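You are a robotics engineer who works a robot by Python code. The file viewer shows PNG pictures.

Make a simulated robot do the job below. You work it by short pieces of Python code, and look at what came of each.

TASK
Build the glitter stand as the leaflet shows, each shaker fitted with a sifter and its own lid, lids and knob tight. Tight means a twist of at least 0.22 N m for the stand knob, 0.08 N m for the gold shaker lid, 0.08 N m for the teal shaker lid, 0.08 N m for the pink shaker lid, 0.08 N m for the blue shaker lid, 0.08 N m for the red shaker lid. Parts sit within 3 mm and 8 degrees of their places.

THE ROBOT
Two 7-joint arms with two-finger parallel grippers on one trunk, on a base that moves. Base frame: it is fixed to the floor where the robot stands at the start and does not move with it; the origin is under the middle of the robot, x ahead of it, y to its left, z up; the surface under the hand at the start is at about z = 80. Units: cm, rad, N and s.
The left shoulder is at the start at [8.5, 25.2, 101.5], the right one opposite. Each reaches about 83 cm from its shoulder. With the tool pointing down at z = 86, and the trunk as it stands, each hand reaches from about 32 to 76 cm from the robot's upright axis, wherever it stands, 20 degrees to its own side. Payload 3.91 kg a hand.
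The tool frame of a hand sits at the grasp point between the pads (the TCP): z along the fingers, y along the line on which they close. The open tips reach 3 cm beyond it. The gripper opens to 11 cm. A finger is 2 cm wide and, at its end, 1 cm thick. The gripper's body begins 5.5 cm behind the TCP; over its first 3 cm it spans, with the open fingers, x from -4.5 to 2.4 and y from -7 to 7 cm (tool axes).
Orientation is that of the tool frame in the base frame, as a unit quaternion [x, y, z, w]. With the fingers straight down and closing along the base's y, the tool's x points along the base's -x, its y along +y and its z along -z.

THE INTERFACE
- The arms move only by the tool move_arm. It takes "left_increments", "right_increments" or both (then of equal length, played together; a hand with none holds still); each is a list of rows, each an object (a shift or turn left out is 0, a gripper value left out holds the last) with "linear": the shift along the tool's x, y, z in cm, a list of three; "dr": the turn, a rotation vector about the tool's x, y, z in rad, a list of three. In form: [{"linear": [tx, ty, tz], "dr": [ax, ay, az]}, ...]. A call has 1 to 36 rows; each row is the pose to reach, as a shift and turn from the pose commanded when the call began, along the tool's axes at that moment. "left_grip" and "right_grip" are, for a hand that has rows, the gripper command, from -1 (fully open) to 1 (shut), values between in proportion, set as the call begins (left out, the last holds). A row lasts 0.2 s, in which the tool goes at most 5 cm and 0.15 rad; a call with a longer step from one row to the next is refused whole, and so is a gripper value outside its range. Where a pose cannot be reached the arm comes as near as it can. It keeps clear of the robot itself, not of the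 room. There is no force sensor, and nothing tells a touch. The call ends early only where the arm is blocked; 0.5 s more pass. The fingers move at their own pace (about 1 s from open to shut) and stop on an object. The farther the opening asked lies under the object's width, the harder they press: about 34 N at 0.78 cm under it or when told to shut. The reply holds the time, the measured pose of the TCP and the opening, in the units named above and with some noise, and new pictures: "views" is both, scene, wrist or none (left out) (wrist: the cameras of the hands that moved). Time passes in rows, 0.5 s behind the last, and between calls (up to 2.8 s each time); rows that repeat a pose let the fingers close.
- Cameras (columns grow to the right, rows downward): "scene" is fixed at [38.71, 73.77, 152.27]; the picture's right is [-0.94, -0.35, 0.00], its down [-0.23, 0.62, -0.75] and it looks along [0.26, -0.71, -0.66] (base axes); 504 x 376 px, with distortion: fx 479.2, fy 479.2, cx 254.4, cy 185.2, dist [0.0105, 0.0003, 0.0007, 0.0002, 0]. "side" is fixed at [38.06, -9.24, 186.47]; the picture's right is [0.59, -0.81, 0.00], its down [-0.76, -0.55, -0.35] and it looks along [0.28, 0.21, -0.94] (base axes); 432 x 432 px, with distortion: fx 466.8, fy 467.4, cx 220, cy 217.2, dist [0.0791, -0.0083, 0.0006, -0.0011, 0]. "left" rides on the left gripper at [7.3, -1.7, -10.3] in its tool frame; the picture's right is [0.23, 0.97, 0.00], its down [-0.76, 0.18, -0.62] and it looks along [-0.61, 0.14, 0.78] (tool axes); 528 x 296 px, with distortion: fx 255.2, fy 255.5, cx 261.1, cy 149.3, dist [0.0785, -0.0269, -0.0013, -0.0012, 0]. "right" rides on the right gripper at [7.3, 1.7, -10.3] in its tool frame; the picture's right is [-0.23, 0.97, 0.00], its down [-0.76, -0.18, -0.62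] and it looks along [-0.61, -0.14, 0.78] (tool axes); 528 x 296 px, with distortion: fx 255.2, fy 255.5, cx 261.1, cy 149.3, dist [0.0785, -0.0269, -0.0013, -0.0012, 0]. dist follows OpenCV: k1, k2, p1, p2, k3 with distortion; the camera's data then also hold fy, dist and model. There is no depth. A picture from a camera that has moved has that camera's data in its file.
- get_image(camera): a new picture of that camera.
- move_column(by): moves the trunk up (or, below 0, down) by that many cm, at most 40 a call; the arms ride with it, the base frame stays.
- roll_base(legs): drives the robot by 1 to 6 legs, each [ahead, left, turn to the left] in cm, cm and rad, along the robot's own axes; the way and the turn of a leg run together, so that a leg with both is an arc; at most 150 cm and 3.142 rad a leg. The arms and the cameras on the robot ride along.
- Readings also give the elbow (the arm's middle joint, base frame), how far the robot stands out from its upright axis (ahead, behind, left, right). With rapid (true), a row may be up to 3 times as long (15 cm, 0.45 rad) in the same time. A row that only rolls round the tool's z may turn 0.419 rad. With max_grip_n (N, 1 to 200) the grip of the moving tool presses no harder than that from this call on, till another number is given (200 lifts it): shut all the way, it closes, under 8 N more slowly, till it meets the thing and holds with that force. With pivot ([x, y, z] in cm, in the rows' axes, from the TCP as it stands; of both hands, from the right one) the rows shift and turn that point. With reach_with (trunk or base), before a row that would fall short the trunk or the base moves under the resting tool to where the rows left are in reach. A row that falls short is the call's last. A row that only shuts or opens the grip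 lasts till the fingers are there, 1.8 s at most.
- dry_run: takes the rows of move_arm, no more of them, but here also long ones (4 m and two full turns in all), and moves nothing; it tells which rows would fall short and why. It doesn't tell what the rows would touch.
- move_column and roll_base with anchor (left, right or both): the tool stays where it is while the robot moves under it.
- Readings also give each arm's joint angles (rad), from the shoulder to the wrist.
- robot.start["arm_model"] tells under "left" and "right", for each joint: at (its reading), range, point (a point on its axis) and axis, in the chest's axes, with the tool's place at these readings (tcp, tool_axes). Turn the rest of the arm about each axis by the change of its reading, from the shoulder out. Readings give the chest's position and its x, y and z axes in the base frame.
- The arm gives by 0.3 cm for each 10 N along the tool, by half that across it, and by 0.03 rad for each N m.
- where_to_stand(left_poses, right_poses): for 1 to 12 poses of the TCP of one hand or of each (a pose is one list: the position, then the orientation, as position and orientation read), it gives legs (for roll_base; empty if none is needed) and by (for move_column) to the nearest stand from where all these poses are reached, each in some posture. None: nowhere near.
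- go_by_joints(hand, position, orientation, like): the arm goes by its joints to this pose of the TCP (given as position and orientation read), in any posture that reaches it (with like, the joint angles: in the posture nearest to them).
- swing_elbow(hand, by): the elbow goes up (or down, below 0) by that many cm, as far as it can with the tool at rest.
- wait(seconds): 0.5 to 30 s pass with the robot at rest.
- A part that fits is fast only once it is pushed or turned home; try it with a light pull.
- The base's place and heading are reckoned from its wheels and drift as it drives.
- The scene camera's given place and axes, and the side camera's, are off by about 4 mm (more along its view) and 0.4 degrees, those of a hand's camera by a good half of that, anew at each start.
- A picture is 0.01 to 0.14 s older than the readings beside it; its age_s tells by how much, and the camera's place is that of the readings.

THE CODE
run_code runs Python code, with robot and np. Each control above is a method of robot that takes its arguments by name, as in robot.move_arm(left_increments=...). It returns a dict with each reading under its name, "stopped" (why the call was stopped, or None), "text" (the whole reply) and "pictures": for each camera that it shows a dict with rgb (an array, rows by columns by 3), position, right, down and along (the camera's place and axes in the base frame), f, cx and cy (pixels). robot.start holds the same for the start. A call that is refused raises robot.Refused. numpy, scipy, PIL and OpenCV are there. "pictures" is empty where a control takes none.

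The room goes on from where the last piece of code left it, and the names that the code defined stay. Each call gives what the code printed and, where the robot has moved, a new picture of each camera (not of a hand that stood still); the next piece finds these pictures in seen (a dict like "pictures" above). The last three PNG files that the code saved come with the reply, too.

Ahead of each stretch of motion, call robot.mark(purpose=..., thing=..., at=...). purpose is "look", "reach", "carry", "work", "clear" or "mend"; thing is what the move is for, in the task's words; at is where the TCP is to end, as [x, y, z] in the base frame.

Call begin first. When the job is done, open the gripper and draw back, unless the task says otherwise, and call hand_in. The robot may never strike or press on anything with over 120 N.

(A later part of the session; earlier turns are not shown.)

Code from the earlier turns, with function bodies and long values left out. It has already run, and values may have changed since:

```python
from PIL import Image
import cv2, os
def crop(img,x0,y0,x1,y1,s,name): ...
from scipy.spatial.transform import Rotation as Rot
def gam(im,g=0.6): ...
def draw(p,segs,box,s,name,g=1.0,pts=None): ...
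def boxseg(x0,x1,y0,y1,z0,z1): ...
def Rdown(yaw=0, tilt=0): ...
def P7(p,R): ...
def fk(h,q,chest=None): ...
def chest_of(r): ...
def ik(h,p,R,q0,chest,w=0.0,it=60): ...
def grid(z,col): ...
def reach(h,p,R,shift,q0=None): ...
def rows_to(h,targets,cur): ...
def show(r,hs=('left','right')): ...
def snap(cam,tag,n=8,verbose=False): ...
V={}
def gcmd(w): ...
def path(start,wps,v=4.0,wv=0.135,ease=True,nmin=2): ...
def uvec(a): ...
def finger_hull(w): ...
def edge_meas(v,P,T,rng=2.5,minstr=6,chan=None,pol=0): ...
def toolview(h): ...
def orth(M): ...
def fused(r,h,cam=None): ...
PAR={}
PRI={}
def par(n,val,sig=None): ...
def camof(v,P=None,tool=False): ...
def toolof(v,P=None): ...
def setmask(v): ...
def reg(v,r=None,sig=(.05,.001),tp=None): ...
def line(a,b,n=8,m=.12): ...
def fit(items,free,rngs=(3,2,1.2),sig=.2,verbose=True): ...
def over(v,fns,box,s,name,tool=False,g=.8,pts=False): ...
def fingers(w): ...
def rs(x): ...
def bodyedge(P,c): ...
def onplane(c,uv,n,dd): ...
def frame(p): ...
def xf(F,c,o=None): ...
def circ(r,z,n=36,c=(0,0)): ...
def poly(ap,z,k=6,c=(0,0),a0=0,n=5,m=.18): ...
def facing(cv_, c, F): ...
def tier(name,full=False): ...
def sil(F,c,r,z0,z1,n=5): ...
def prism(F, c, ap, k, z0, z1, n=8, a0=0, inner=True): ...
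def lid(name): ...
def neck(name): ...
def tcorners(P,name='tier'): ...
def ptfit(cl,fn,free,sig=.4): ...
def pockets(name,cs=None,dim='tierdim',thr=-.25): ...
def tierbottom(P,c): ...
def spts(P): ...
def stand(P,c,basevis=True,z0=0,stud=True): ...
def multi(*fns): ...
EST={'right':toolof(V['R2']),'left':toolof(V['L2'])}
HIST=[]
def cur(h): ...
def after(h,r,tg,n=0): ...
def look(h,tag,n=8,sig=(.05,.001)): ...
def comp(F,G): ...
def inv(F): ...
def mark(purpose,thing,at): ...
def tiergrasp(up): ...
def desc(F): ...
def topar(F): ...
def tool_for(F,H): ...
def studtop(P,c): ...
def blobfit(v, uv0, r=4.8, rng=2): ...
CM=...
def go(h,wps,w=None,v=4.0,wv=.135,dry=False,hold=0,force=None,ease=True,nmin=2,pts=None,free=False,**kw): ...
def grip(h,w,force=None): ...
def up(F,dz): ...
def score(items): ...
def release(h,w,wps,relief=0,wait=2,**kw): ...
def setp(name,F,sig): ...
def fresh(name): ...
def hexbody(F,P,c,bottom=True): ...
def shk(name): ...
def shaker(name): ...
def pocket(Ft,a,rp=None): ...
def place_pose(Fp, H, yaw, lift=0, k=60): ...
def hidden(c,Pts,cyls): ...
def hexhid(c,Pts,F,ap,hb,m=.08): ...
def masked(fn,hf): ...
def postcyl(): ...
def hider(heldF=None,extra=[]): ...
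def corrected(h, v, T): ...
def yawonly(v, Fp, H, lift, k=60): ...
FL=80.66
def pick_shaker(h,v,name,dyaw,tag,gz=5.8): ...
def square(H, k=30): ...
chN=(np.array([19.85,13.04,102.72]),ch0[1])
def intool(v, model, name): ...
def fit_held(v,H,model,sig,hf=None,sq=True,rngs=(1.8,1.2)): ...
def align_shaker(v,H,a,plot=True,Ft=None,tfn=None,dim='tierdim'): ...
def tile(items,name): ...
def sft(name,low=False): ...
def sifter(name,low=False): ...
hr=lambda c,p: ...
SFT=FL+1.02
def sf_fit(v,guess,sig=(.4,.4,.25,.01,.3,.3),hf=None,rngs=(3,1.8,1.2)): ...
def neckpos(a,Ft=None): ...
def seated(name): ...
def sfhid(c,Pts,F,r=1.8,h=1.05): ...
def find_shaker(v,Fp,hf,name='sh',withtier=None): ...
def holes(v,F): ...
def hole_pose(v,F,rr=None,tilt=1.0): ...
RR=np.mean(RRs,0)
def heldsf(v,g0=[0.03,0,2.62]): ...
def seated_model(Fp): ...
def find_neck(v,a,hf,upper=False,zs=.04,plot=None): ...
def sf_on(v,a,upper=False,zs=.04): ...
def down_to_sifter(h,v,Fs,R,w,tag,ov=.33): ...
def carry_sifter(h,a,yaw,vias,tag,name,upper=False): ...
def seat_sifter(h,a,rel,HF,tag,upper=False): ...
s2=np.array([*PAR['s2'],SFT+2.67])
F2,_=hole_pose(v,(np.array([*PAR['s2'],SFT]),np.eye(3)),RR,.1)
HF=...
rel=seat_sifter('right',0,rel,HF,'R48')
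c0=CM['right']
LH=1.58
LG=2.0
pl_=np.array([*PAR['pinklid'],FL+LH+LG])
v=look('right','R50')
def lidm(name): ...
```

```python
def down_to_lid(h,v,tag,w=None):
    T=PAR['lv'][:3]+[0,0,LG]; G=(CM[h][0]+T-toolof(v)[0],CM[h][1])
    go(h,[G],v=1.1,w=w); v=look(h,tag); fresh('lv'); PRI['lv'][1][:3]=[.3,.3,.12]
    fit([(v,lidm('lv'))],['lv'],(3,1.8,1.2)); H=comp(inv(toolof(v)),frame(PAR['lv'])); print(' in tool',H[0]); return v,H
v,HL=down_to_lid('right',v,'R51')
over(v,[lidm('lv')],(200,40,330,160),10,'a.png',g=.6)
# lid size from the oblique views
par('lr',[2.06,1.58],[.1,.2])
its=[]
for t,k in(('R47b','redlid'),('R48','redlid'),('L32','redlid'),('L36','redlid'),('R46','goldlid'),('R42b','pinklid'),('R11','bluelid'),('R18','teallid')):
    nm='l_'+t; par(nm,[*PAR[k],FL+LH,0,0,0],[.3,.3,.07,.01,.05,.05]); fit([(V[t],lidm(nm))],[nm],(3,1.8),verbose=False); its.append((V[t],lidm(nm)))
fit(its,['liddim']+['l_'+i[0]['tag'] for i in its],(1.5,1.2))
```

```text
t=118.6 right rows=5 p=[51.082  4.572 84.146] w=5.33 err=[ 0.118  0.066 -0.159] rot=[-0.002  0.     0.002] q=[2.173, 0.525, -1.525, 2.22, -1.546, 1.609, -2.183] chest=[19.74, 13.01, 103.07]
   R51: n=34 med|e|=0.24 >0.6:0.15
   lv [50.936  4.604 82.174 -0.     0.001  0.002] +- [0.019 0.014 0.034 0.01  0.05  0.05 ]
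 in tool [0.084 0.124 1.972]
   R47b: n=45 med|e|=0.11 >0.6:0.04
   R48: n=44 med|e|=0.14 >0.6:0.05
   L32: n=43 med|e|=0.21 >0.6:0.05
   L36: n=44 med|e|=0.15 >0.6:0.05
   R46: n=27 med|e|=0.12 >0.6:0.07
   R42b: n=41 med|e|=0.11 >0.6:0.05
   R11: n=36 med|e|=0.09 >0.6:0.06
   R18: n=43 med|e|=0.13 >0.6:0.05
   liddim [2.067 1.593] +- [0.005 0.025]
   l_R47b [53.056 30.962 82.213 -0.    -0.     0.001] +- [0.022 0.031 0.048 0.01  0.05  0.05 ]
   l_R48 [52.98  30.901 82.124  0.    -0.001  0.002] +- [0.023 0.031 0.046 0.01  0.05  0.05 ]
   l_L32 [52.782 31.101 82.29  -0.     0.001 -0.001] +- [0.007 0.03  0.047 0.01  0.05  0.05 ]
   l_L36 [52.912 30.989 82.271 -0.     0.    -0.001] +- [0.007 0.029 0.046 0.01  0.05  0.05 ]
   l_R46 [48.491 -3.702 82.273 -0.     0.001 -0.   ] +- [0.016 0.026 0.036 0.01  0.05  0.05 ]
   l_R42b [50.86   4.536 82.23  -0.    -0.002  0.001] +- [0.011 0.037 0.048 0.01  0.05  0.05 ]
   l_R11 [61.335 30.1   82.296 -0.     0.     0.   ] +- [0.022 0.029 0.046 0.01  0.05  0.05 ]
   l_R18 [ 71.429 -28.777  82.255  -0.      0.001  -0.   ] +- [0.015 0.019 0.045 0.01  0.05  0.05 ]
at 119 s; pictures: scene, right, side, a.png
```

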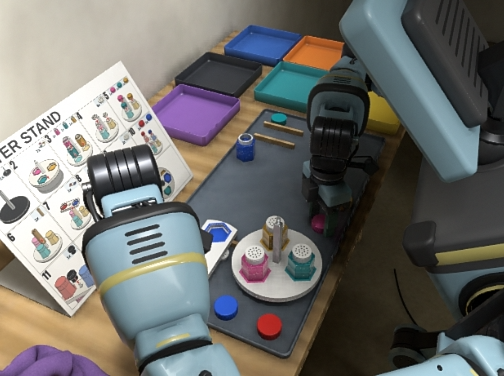

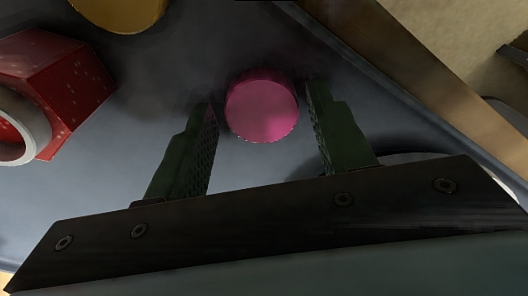

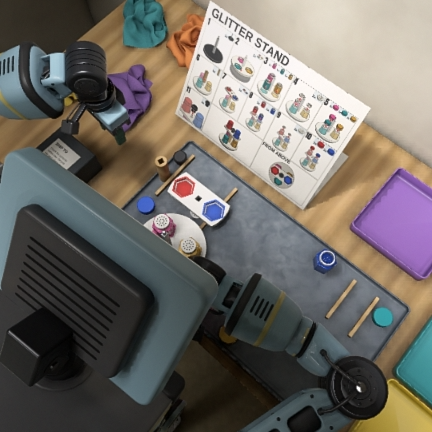

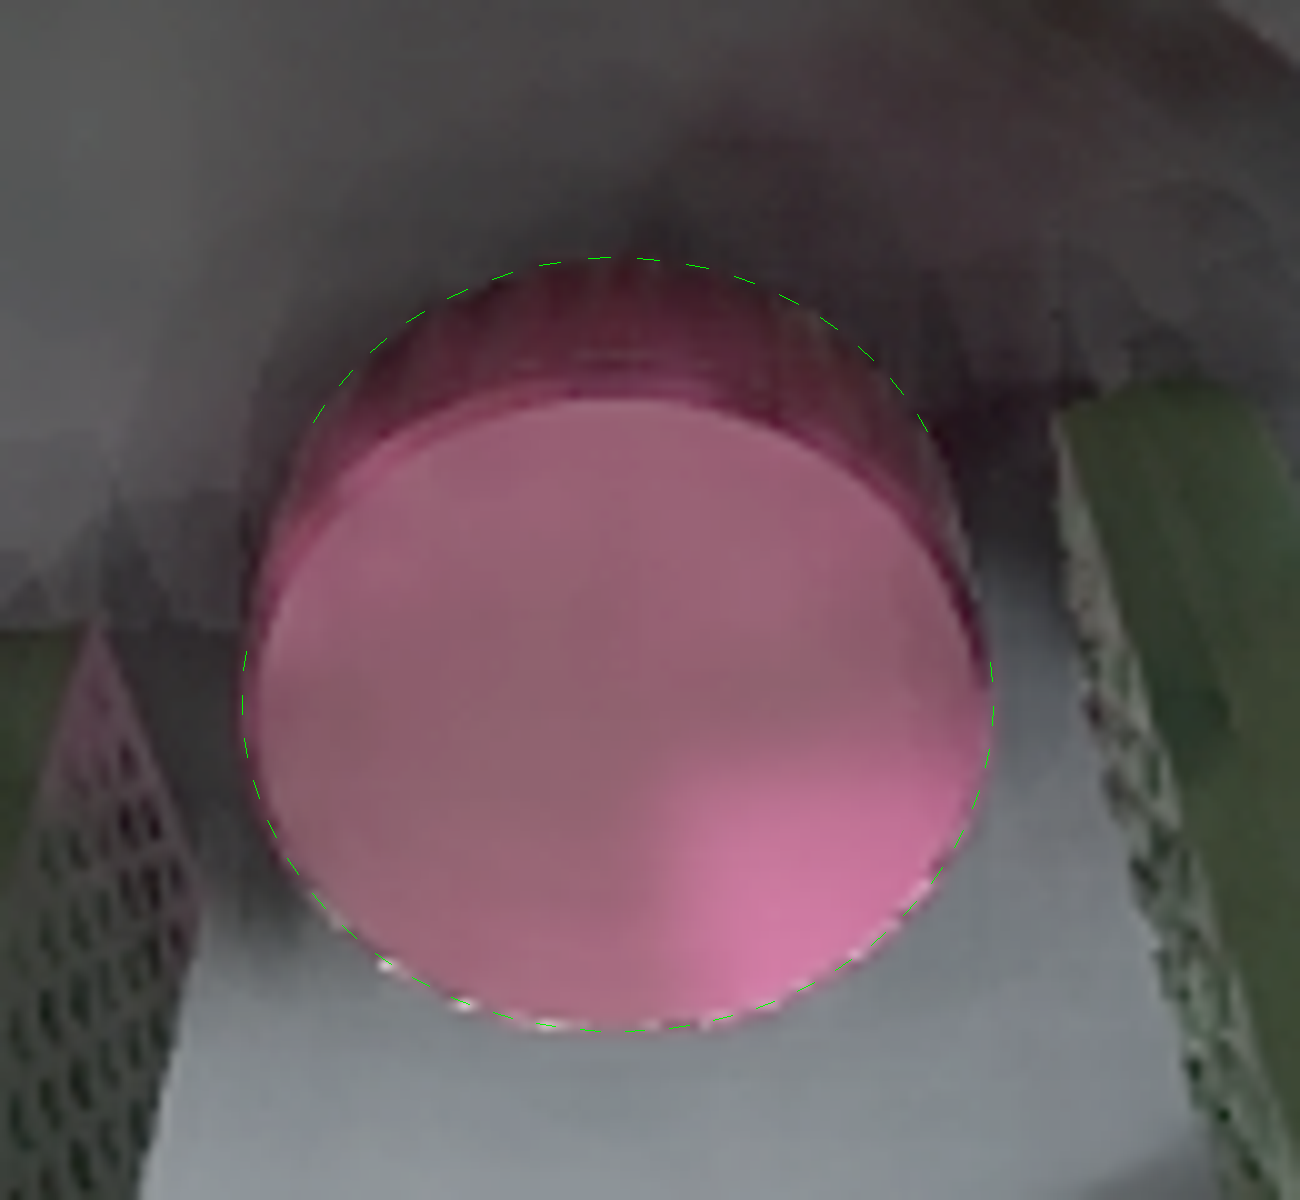

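```python
par('rt',[1.97],.1)
def lidm(name):
    def fn(P,c):
        F=frame(P[name]); r_,h_=P['liddim']
        k=xf(F,circ(r_,-.05,48),{'rng':3}); k[2]['vis']=facing(k,c,F)<-.03
        k2=xf(F,circ(r_,-h_,48),{'rng':3}); k2[2]['vis']=facing(k2,c,F)>.08
        k3=xf(F,circ(P['rt'][0],0,48),{'rng':1.3,'w':.7}); k3[2]['vis']=facing(k3,c,F)>.15
        return [k,k2,k3]
    return fn
fit([(V[i[0]['tag']],lidm('l_'+i[0]['tag'])) for i in its]+[(V['R51'],lidm('lv'))],['rt'],(1.3,),verbose=False); print(PAR['rt'])
def heldlid(v,H):
    v['mask']=v['bmask']|(cv2.erode(v['fmask'].astype(np.uint8),np.ones((2,2)))>0)
    H2,f=fit_held(v,(np.array([H[0][0],0,H[0][2]]),Rdown(0)),lidm,[.1,.015,.06,.01,.05,.4],sq=True,rngs=(2.5,1.5,1.2)); print(' lid in tool',H2[0],H2[1][:,2]); return H2,f
def lidhid(c,p,F): return hidden(c,p,[(F[0][:2],2.17,F[0][2]-1.6,F[0][2])])
def spin_pts(start,H,deg,dz,step=.36,pitch_delay=0):
    # clockwise from above about the vertical through the lid's centre
    C=comp(start,H)[0]; n=int(np.ceil(np.radians(abs(deg))/step))+1
    w=np.ones(n); w[0]=w[-1]=.5; s=np.cumsum(w)/w.sum(); out=[]
    for u in s:
        Rz=Rot.from_euler('z',-deg*u,degrees=True).as_matrix()
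        out.append((C+Rz@(start[0]-C)+[0,0,dz*u],Rz@start[1]))
    return out
grip('right',0,10)
v=look('right','R52'); HL,f=heldlid(v,HL)
N=neckpos(240); Ry=Rdown(62); T=(N+[0,0,.3+.45+1.6]-Ry@HL[0],Ry)
wps=[up(CM['right'],4)+(2,),(np.array([58,6.5,93.]),Rdown(48),3.5),(np.array([63.5,16,94.5]),Rdown(56),3.5),(T[0]+[1.5,.3,1.2],Ry,2.5),T+(1.,)]
pts=path(CM['right'],wps); print(len(pts))
go('right',None,pts=pts,dry=True)
for yw in (62,-100,-260): print(ik('right',T[0],Rdown(yw),[2.4,0,-1.5,1.5,-1.3,1.6,np.radians(-yw)-1.7],chN)[0])
```

```text
[1.978]
t=119.9 right rows=1 p=[51.096  4.565 84.136] w=4.13 err=[ 0.133  0.058 -0.168] rot=[-0.002 -0.     0.002] q=[2.173, 0.527, -1.525, 2.22, -1.546, 1.609, -2.183] chest=[19.74, 13.01, 103.07]
   R52: n=42 med|e|=0.12 >0.6:0.05
   ih [-0.021 -0.008 -1.969  0.    -0.002  0.104] +- [0.016 0.008 0.03  0.01  0.05  0.295]
 lid in tool [ 0.021 -0.008  1.969] [-0.002  0.    -1.   ]
15
15 rows: every row is in reach
[ 2.419 -0.034 -1.546  1.458 -1.336  1.613 -2.723]
[ 2.419 -0.034 -1.546  1.459 -1.336  1.613  0.104]
[ 2.419 -0.034 -1.546  1.458 -1.336  1.613  2.897]
at 120 s; pictures: scene, right, side
```

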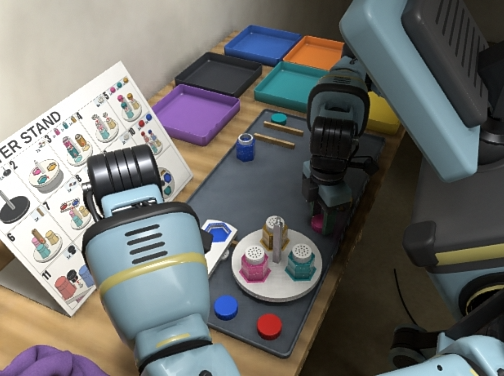

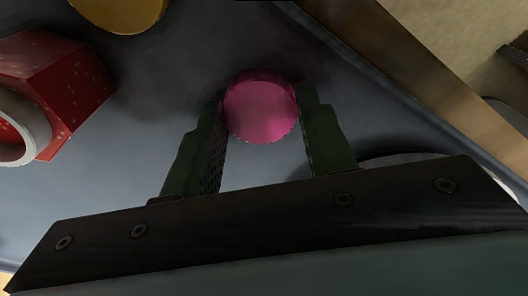

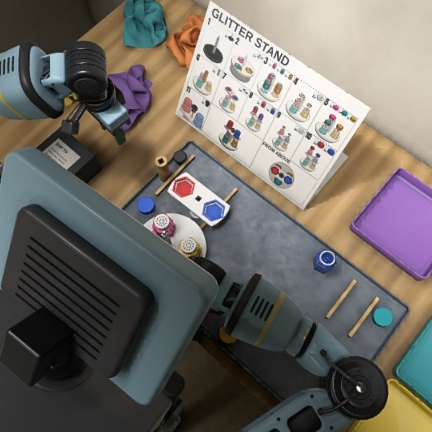

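```python
mark('carry','pink shaker lid',T[0]-[0,0,1.5])
go('right',None,pts=pts)
v=look('right','R53')
def lid_rel(v,HL,a,upper=False,plot='a.png'):
    hp=(lambda c,p:hidden(c,p,postcyl())) if not upper else (lambda c,p:np.zeros(len(p),bool))
    v['mask']=v['bmask']|(cv2.erode(v['fmask'].astype(np.uint8),np.ones((2,2)))>0)
    H2,f=fit_held(v,(np.array([HL[0][0],0,HL[0][2]]),Rdown(0)),lidm,[.04,.015,.06,.01,.05,.3],hf=hp,rngs=(1.5,1.2)); print(' lid in tool',H2[0],H2[1][:,2])
    Fl=comp(toolof(v),H2)
    Nk=find_neck(v,a,lambda c,p:lidhid(c,p,Fl),upper,plot=plot); rel=Fl[0]-Nk[0]; print('rel',rel,'lid top above tier',Fl[0][2]-PAR['tv'][2],'tier',PAR['tv'][:4]); return rel,H2
rel,HL=lid_rel(v,HL,240)
```

```text
t=123.2 right rows=15 p=[58.864 22.32  92.421] w=4.13 err=[ 0.1   -0.018 -0.078] rot=[ 0.004 -0.004 -0.003] q=[2.318, -0.038, -1.449, 1.468, -1.445, 1.698, -2.7] chest=[19.74, 12.99, 103.1]
   R53: n=37 med|e|=0.20 >0.6:0.14
   ih [-0.033 -0.004 -1.998 -0.    -0.002  0.108] +- [0.019 0.008 0.03  0.01  0.05  0.273]
 lid in tool [ 0.033 -0.004  1.998] [-0.002  0.    -1.   ]
   R53: n=19 med|e|=0.06 >0.6:0.00
   R53: n=9 med|e|=0.38 >0.6:0.22
   tv [ 56.087  18.506  83.41  173.422   0.002   0.007] +- [0.023 0.025 0.035 0.287 0.099 0.098]
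   so [-0.012 -0.     0.002  0.131] +- [0.025 0.034 0.04  0.952]
rel [-0.096 -0.057  2.181] lid top above tier 7.013081555292288 tier [ 56.087  18.506  83.41  173.422]
at 123 s; pictures: scene, right, side, a.png
```

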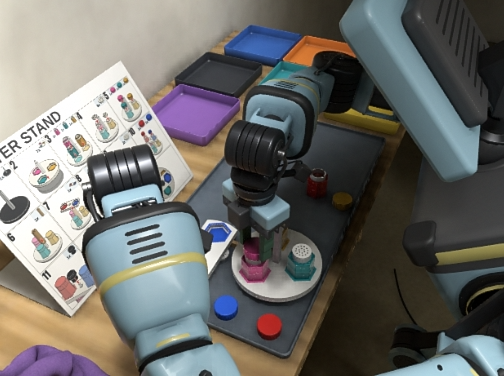

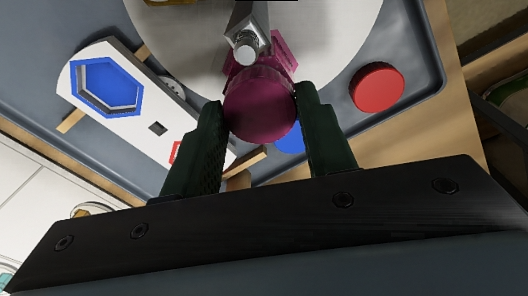

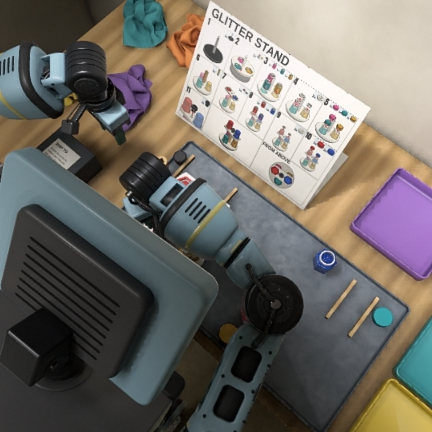

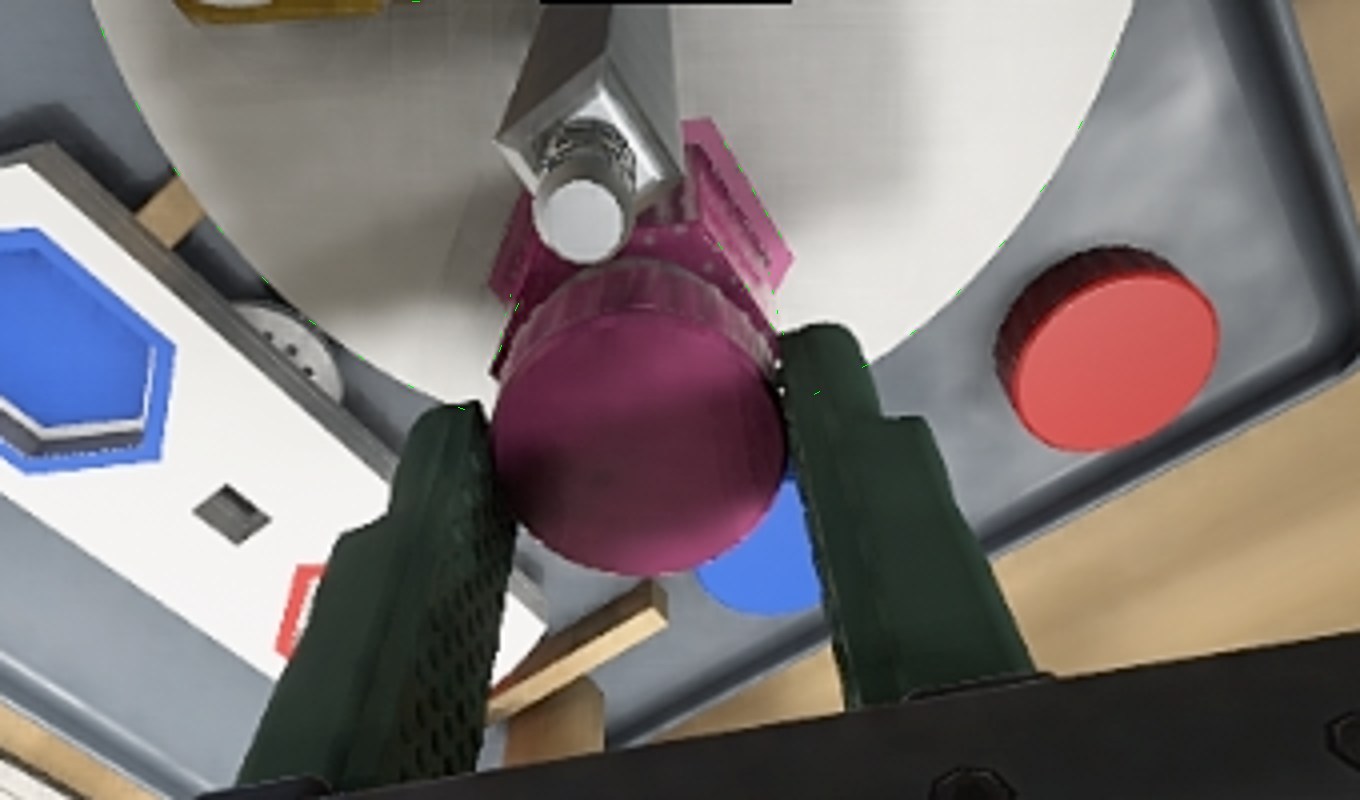

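```python
T1=(CM['right'][0]-[rel[0]*.85,rel[1]*.85,.12],CM['right'][1]); 
go('right',[T1+(.1,),up(T1,-.55)+(.25,)],ease=False)
v=look('right','R54'); rel,HL=lid_rel(v,HL,240)
assert rel[2]<1.7
go('right',[up(CM['right'],-(rel[2]-.72))],v=.25,ease=False)
v=look('right','R55'); rel,HL=lid_rel(v,HL,240)
```

```text
t=124.3 right rows=4 p=[58.942 22.446 91.895] w=4.13 err=[0.096 0.059 0.066] rot=[ 0.003 -0.003 -0.004] q=[2.309, -0.038, -1.454, 1.466, -1.452, 1.691, -2.702] chest=[19.72, 13.0, 103.11]
   R54: n=35 med|e|=0.20 >0.6:0.00
   ih [-0.021 -0.007 -2.016 -0.    -0.002  0.079] +- [0.019 0.008 0.03  0.01  0.05  0.27 ]
 lid in tool [ 0.021 -0.007  2.016] [-0.001  0.    -1.   ]
   R54: n=19 med|e|=0.04 >0.6:0.00
   R54: n=9 med|e|=0.33 >0.6:0.33
   tv [ 56.065  18.561  83.402 173.17   -0.001   0.004] +- [0.024 0.026 0.034 0.292 0.098 0.098]
   so [-0.017 -0.001  0.002  0.177] +- [0.025 0.034 0.04  0.94 ]
rel [-0.011  0.033  1.646] lid top above tier 6.477281357244436 tier [ 56.065  18.561  83.402 173.17 ]
t=125.4 right rows=4 p=[59.024 22.49  91.084] w=4.13 err=[0.178 0.103 0.181] rot=[ 0.004 -0.004 -0.004] q=[2.297, -0.037, -1.464, 1.473, -1.464, 1.681, -2.698] chest=[19.7, 13.0, 103.11]
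   R55: n=28 med|e|=0.25 >0.6:0.04
   ih [-0.013 -0.003 -2.037 -0.    -0.001  0.018] +- [0.026 0.009 0.036 0.01  0.05  0.289]
 lid in tool [ 0.013 -0.003  2.037] [-0.  0. -1.]
   R55: n=19 med|e|=0.06 >0.6:0.00
   R55: n=4 med|e|=0.16 >0.6:0.00
   tv [ 56.158  18.624  83.36  173.359  -0.006  -0.001] +- [0.012 0.017 0.024 0.164 0.099 0.097]
   so [ 0.003 -0.005 -0.001  0.031] +- [0.023 0.034 0.04  0.897]
rel [0.013 0.008 0.859] lid top above tier 5.687222125802464 tier [ 56.158  18.624  83.36  173.359]
at 125 s; pictures: scene, right, side, a.png
```

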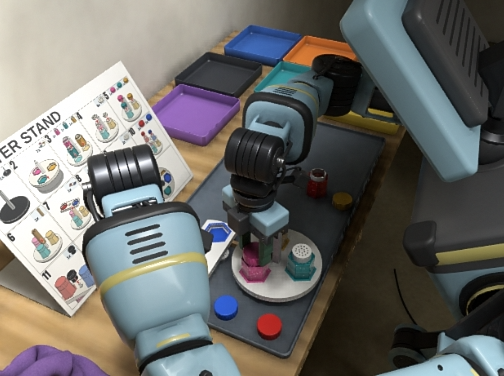

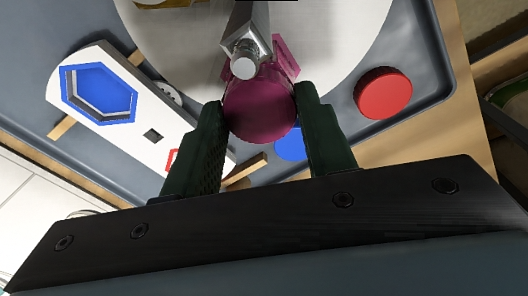

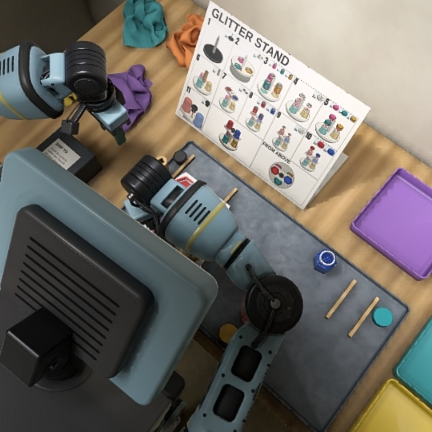

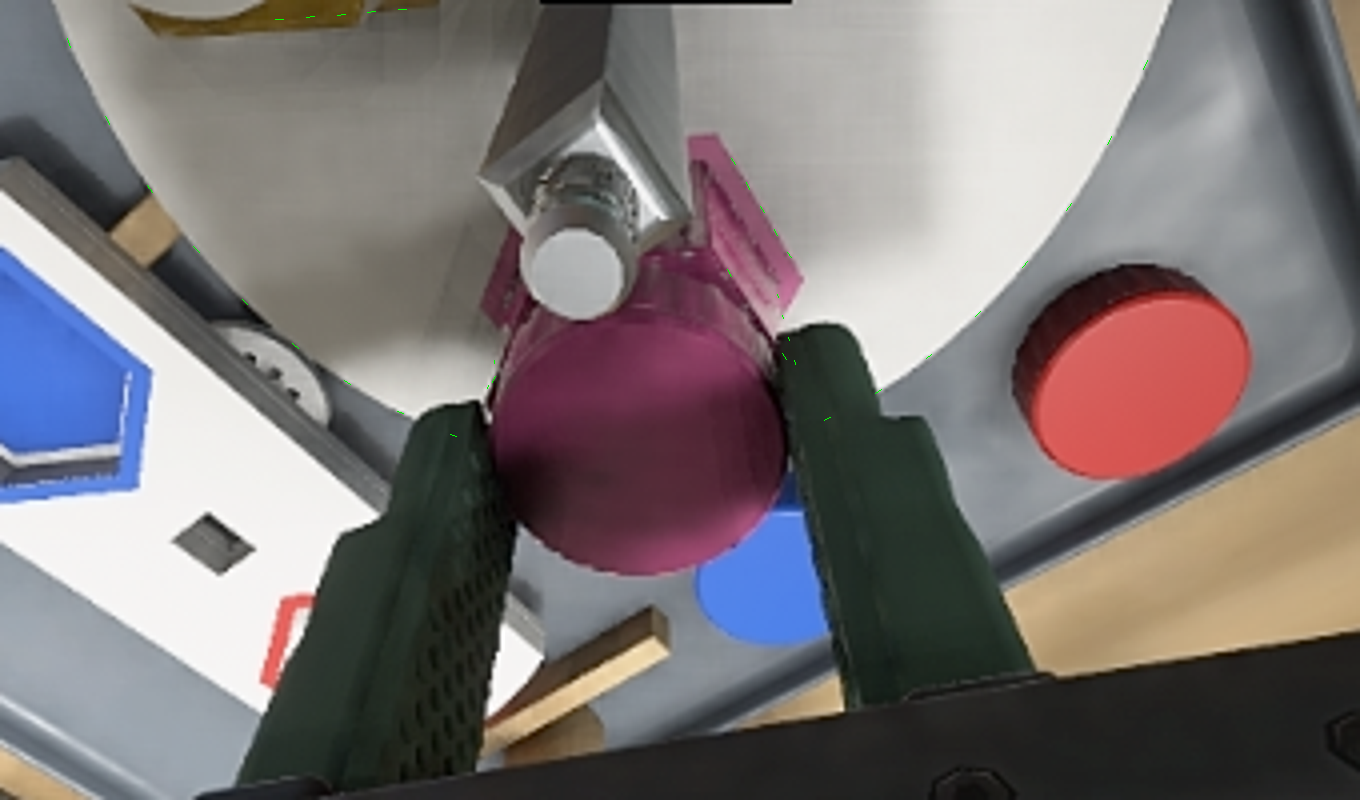

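```python
H00=(np.array([0,0,2.]),Rdown(0))
mark('work','pink shaker lid',CM['right'][0]-[0,0,.35])
pts=spin_pts(CM['right'],H00,180,-.2,.3)
t=robot.dry_run(right_increments=rows_to('right',pts,CM['right']))['text']; print(t); assert 'every row' in t
go('right',None,pts=pts,rapid=True)
v=look('right','R56'); rel,HL=lid_rel(v,HL,240)
crop(gam(v['rgb'],.7),200,20,320,150,9,'b.png')
```

```text
every row is in reach
t=128.3 right rows=12 p=[58.717 22.516 91.006] w=4.13 err=[-0.128  0.129  0.303] rot=[ 0.001  0.003 -0.003] q=[2.417, -0.033, -1.6, 1.47, -1.326, 1.559, 0.417] chest=[19.71, 13.03, 103.03]
   R56: n=46 med|e|=0.20 >0.6:0.13
   ih [-0.017 -0.01  -2.002 -0.    -0.002 -0.053] +- [0.017 0.007 0.03  0.01  0.05  0.253]
 lid in tool [ 0.017 -0.01   2.002] [ 0.001  0.    -1.   ]
   R56: n=38 med|e|=0.06 >0.6:0.03
   R56: n=15 med|e|=0.20 >0.6:0.33
   tv [ 55.831  18.654  83.444 173.201  -0.001   0.01 ] +- [0.009 0.009 0.022 0.135 0.094 0.095]
   so [ 0.007  0.002 -0.005  0.624] +- [0.021 0.022 0.038 0.485]
rel [0.014 0.047 0.735] lid top above tier 5.5599092016280025 tier [ 55.831  18.654  83.444 173.201]
at 128 s; pictures: scene, right, side, a.png, b.png
```

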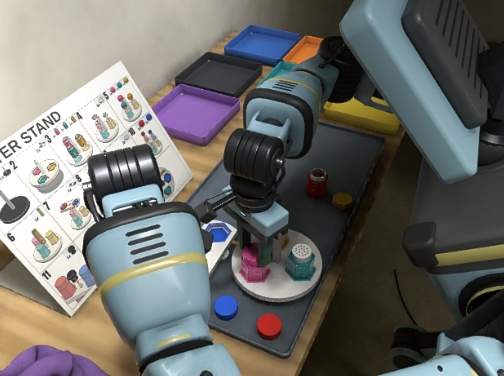

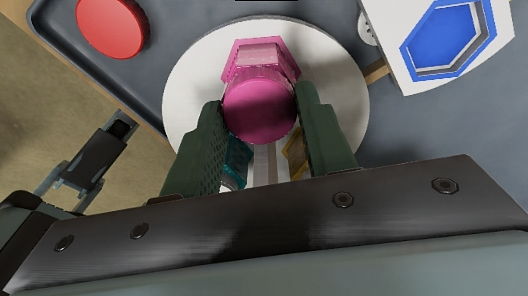

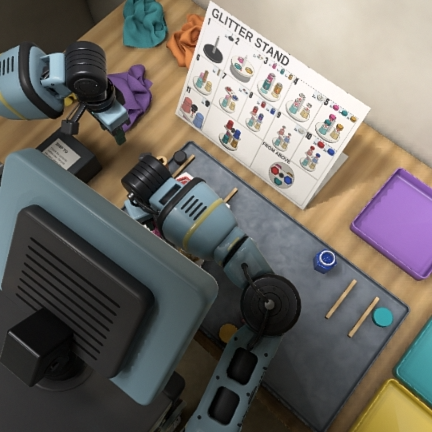

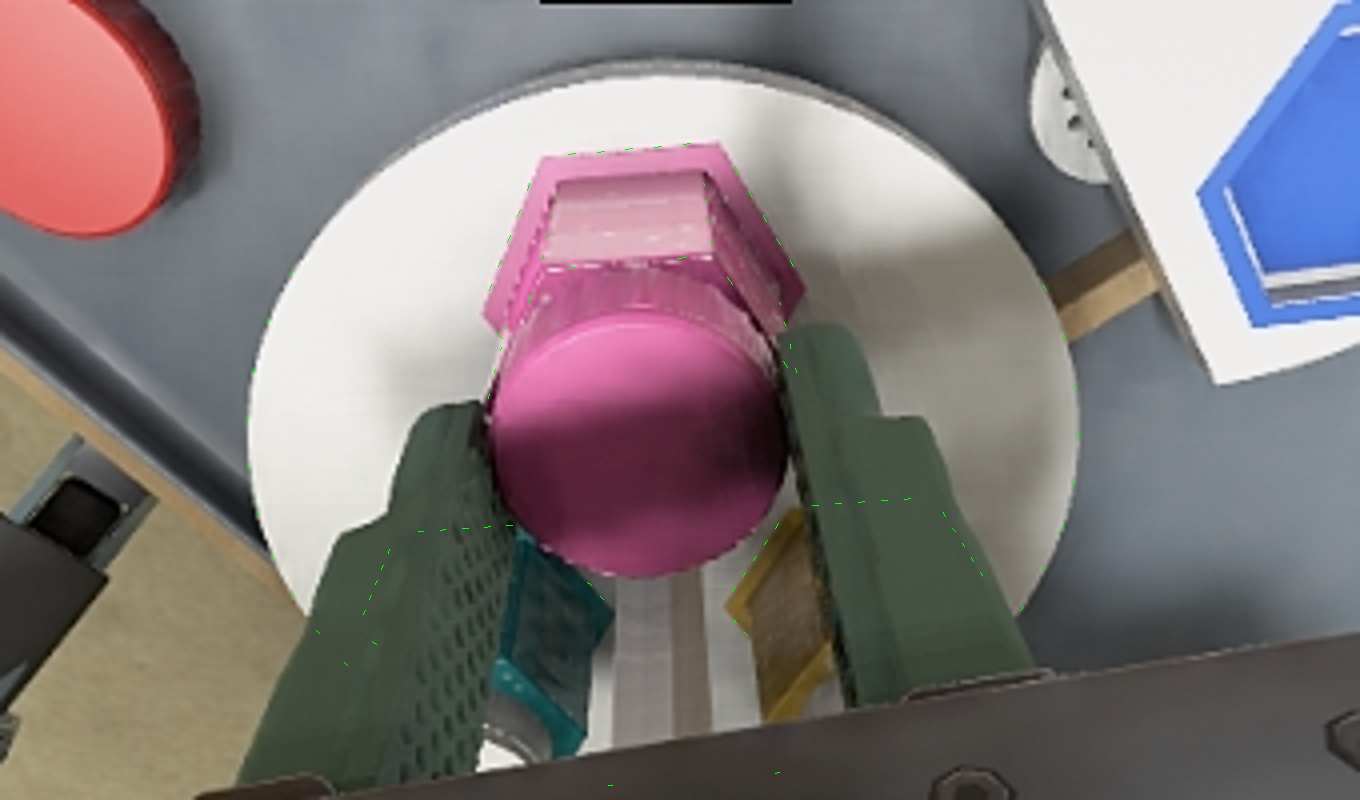

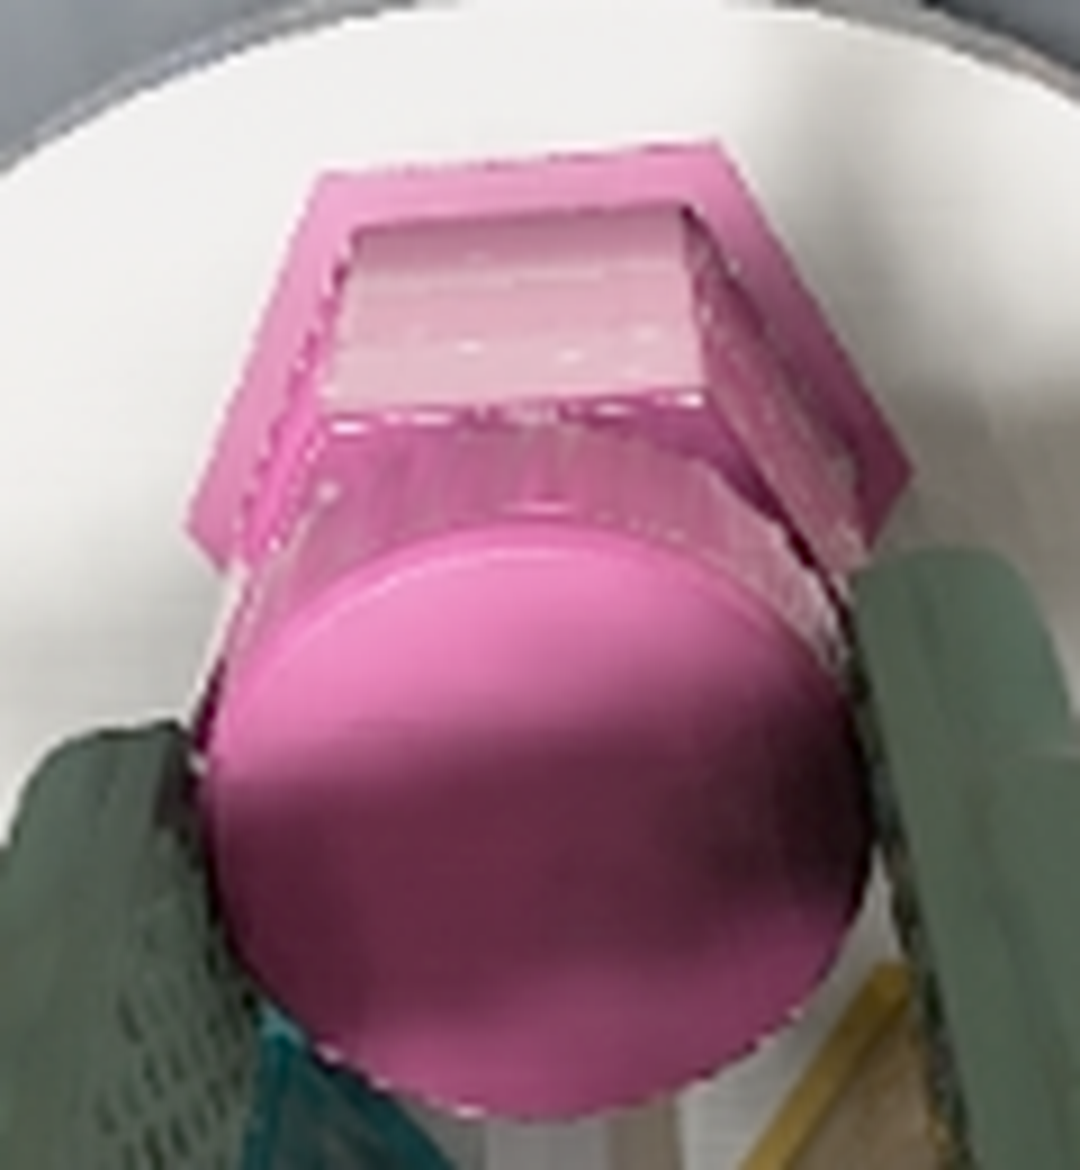

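```python
def twist(h):
    # lag of the hand behind its aim about the vertical (rad; >0 = held back in a clockwise turn)
    return Rot.from_matrix(EST[h][1]@CM[h][1].T).as_rotvec()[2]
print('lag',twist('right'))
go('right',None,pts=spin_pts(CM['right'],H00,85,-.03,.25),rapid=True)
v=look('right','R57'); rel,HL=lid_rel(v,HL,240); print('lag',twist('right'))
crop(gam(v['rgb'],.7),200,20,320,150,9,'b.png')
```

```text
lag -0.003280030638923431
t=130.0 right rows=7 p=[58.834 22.524 90.785] w=4.13 err=[-0.011  0.138  0.112] rot=[0.006 0.    0.   ] q=[2.512, -0.038, -1.71, 1.477, -1.22, 1.452, 1.871] chest=[19.72, 13.06, 103.07]
   R57: n=48 med|e|=0.20 >0.6:0.06
   ih [-0.006 -0.01  -1.984  0.    -0.     0.124] +- [0.014 0.008 0.028 0.01  0.05  0.253]
 lid in tool [ 0.006 -0.01   1.984] [-0.002  0.    -1.   ]
   R57: n=46 med|e|=0.07 >0.6:0.00
   R57: n=17 med|e|=0.22 >0.6:0.18
   tv [ 55.988  18.644  83.313 173.27   -0.016  -0.03 ] +- [0.01  0.006 0.018 0.094 0.084 0.089]
   so [-0.018 -0.016  0.01  -0.301] +- [0.022 0.017 0.038 0.487]
rel [-0.029  0.041  0.648] lid top above tier 5.487947841650694 tier [ 55.988  18.644  83.313 173.27 ]
lag 0.0003876894973845197
at 130 s; pictures: scene, right, side, a.png, b.png
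```

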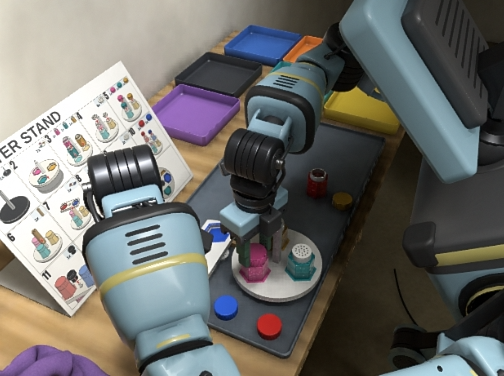

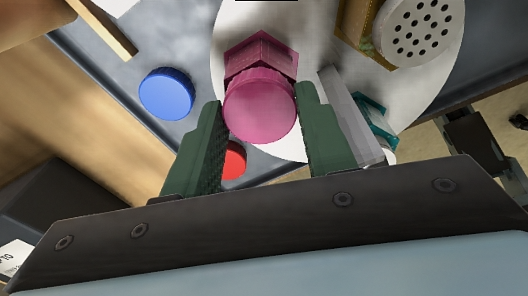

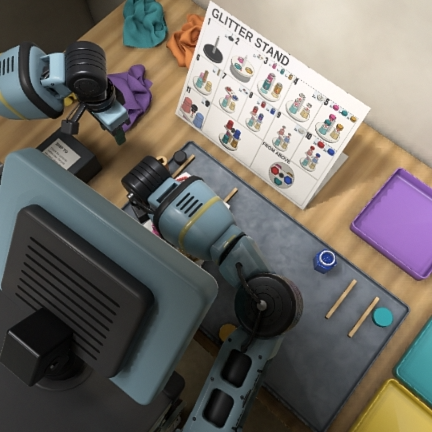

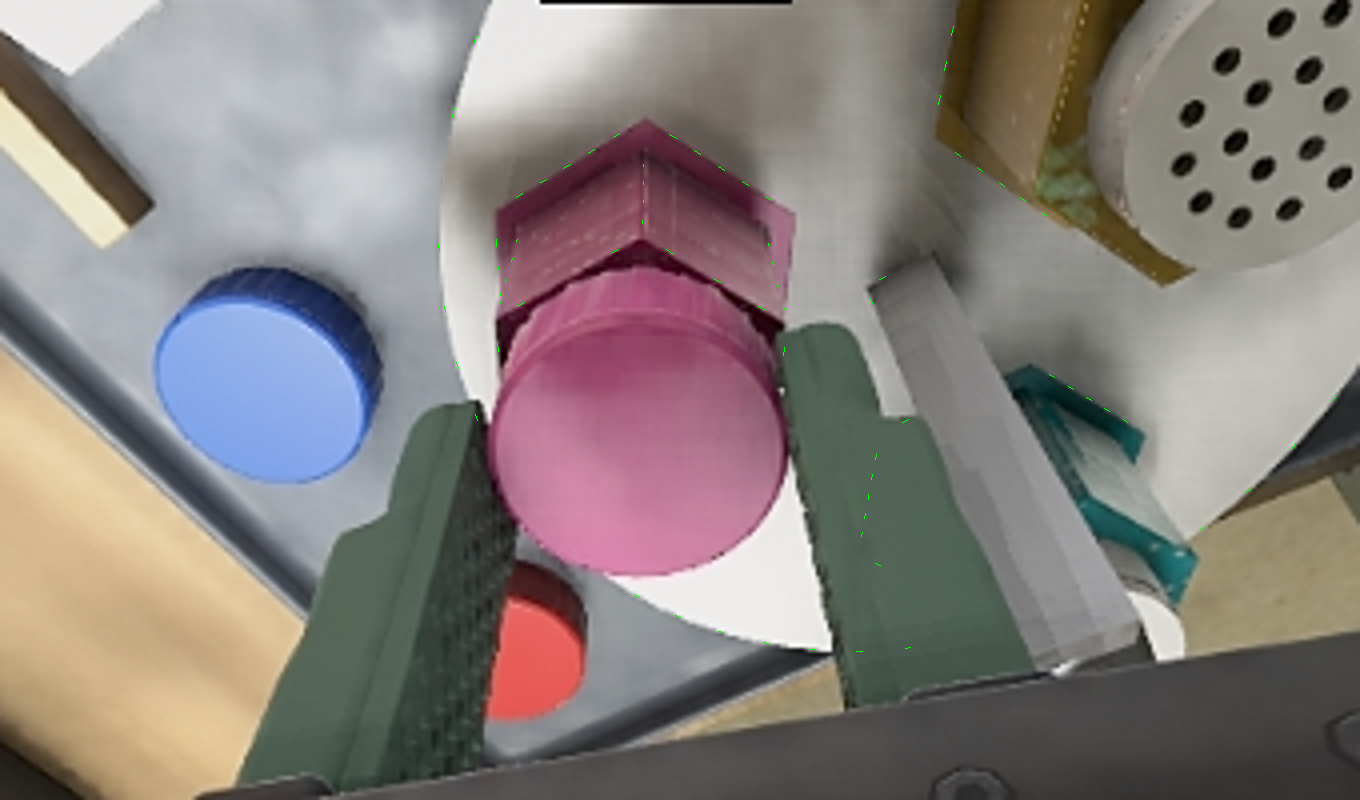

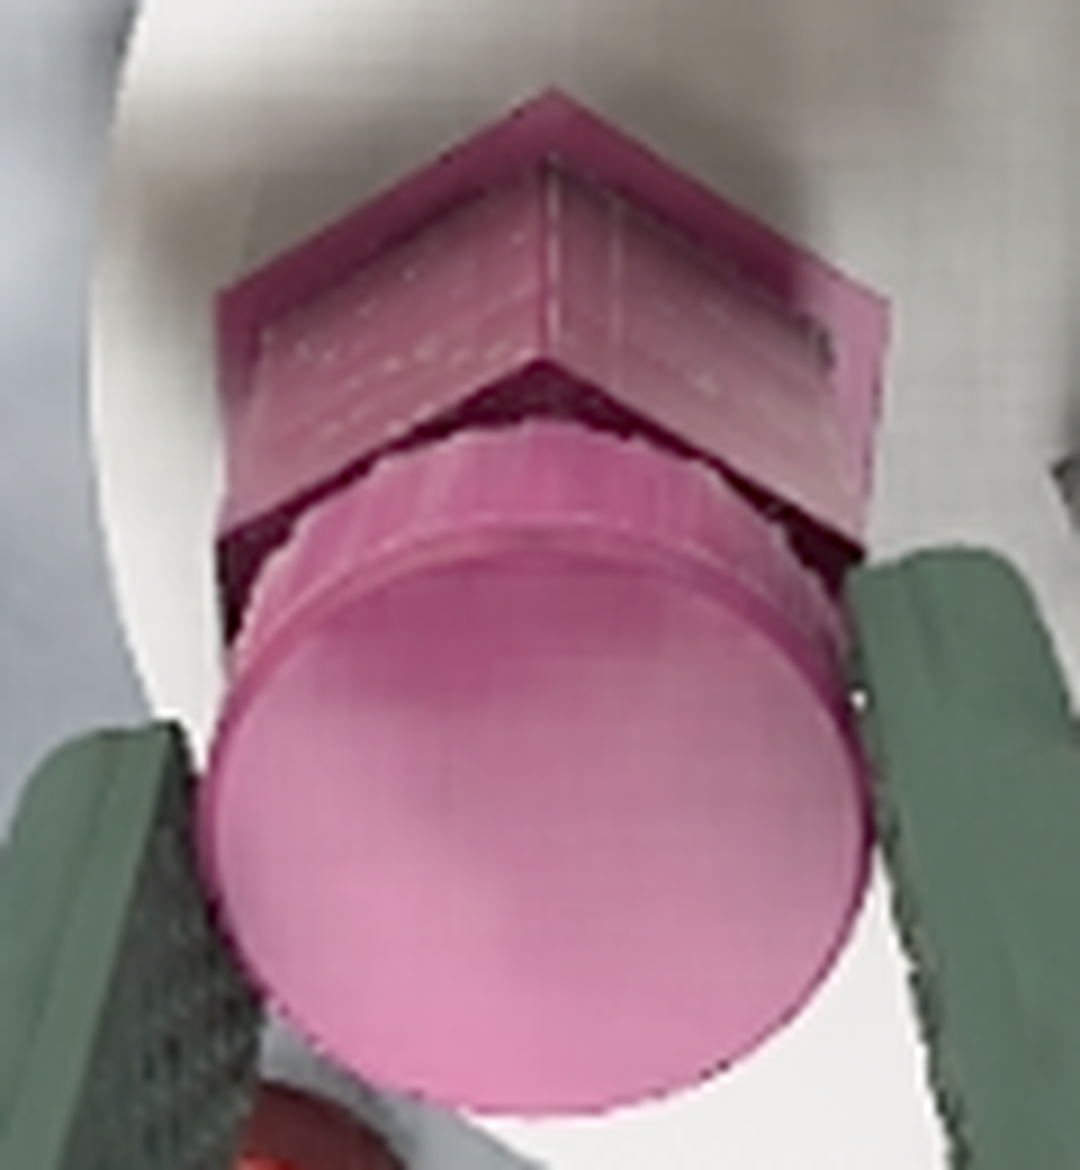

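```python
s=snap('scene','scene58',4); sd=snap('side','side58',4)
Image.fromarray(s['rgb']).resize((1008,752),Image.LANCZOS).save('a.png')
Image.fromarray(sd['rgb']).resize((864,864),Image.LANCZOS).save('b.png')
Image.fromarray(V['R57']['rgb']).resize((1056,592),Image.LANCZOS).save('c.png')
for hh in HIST[-8:]: print(hh[0],hh[1][0],hh[2],Rot.from_matrix(hh[3]@hh[1][1].T).as_rotvec(),hh[4])
```

```text
right [50.811  4.501 87.54 ] [[50.67   4.5   87.45 ]
 [51.13   4.517 87.239]
 [51.004  4.607 87.48 ]] [-0.002 -0.001  0.003] [2.236, 0.524, -1.477, 2.217, -1.456, 1.641, -2.178]
right [50.964  4.507 84.304] [[50.92   4.5   84.13 ]
 [51.076  4.838 84.014]
 [51.248  4.379 84.293]] [-0.002  0.     0.002] [2.173, 0.525, -1.525, 2.22, -1.546, 1.609, -2.183]
right [50.964  4.507 84.304] [[50.91   4.49  84.11 ]
 [51.138  4.84  84.014]
 [51.241  4.365 84.283]] [-0.002 -0.     0.002] [2.173, 0.527, -1.525, 2.22, -1.546, 1.609, -2.183]
right [58.764 22.338 92.499] [[58.7   22.23  92.39 ]
 [58.971 22.339 92.422]
 [58.921 22.392 92.449]] [ 0.004 -0.004 -0.003] [2.318, -0.038, -1.449, 1.468, -1.445, 1.698, -2.7]
right [58.846 22.387 91.829] [[58.79  22.24  91.92 ]
 [58.967 22.533 91.66 ]
 [59.069 22.564 92.104]] [ 0.003 -0.003 -0.004] [2.309, -0.038, -1.454, 1.466, -1.452, 1.691, -2.702]
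right [58.846 22.387 90.903] [[58.76  22.35  91.09 ]
 [59.159 22.604 90.91 ]
 [59.152 22.516 91.252]] [ 0.004 -0.004 -0.004] [2.297, -0.037, -1.464, 1.473, -1.464, 1.681, -2.698]
right [58.846 22.387 90.703] [[58.68  22.33  91.05 ]
 [58.951 22.598 90.959]
 [58.522 22.619 91.01 ]] [ 0.001  0.003 -0.003] [2.417, -0.033, -1.6, 1.47, -1.326, 1.559, 0.417]
right [58.846 22.387 90.673] [[58.78  22.47  90.76 ]
 [58.888 22.276 90.697]
 [58.835 22.827 90.898]] [0.006 0.    0.   ] [2.512, -0.038, -1.71, 1.477, -1.22, 1.452, 1.871]
at 130 s; pictures: a.png, b.png, c.png
```

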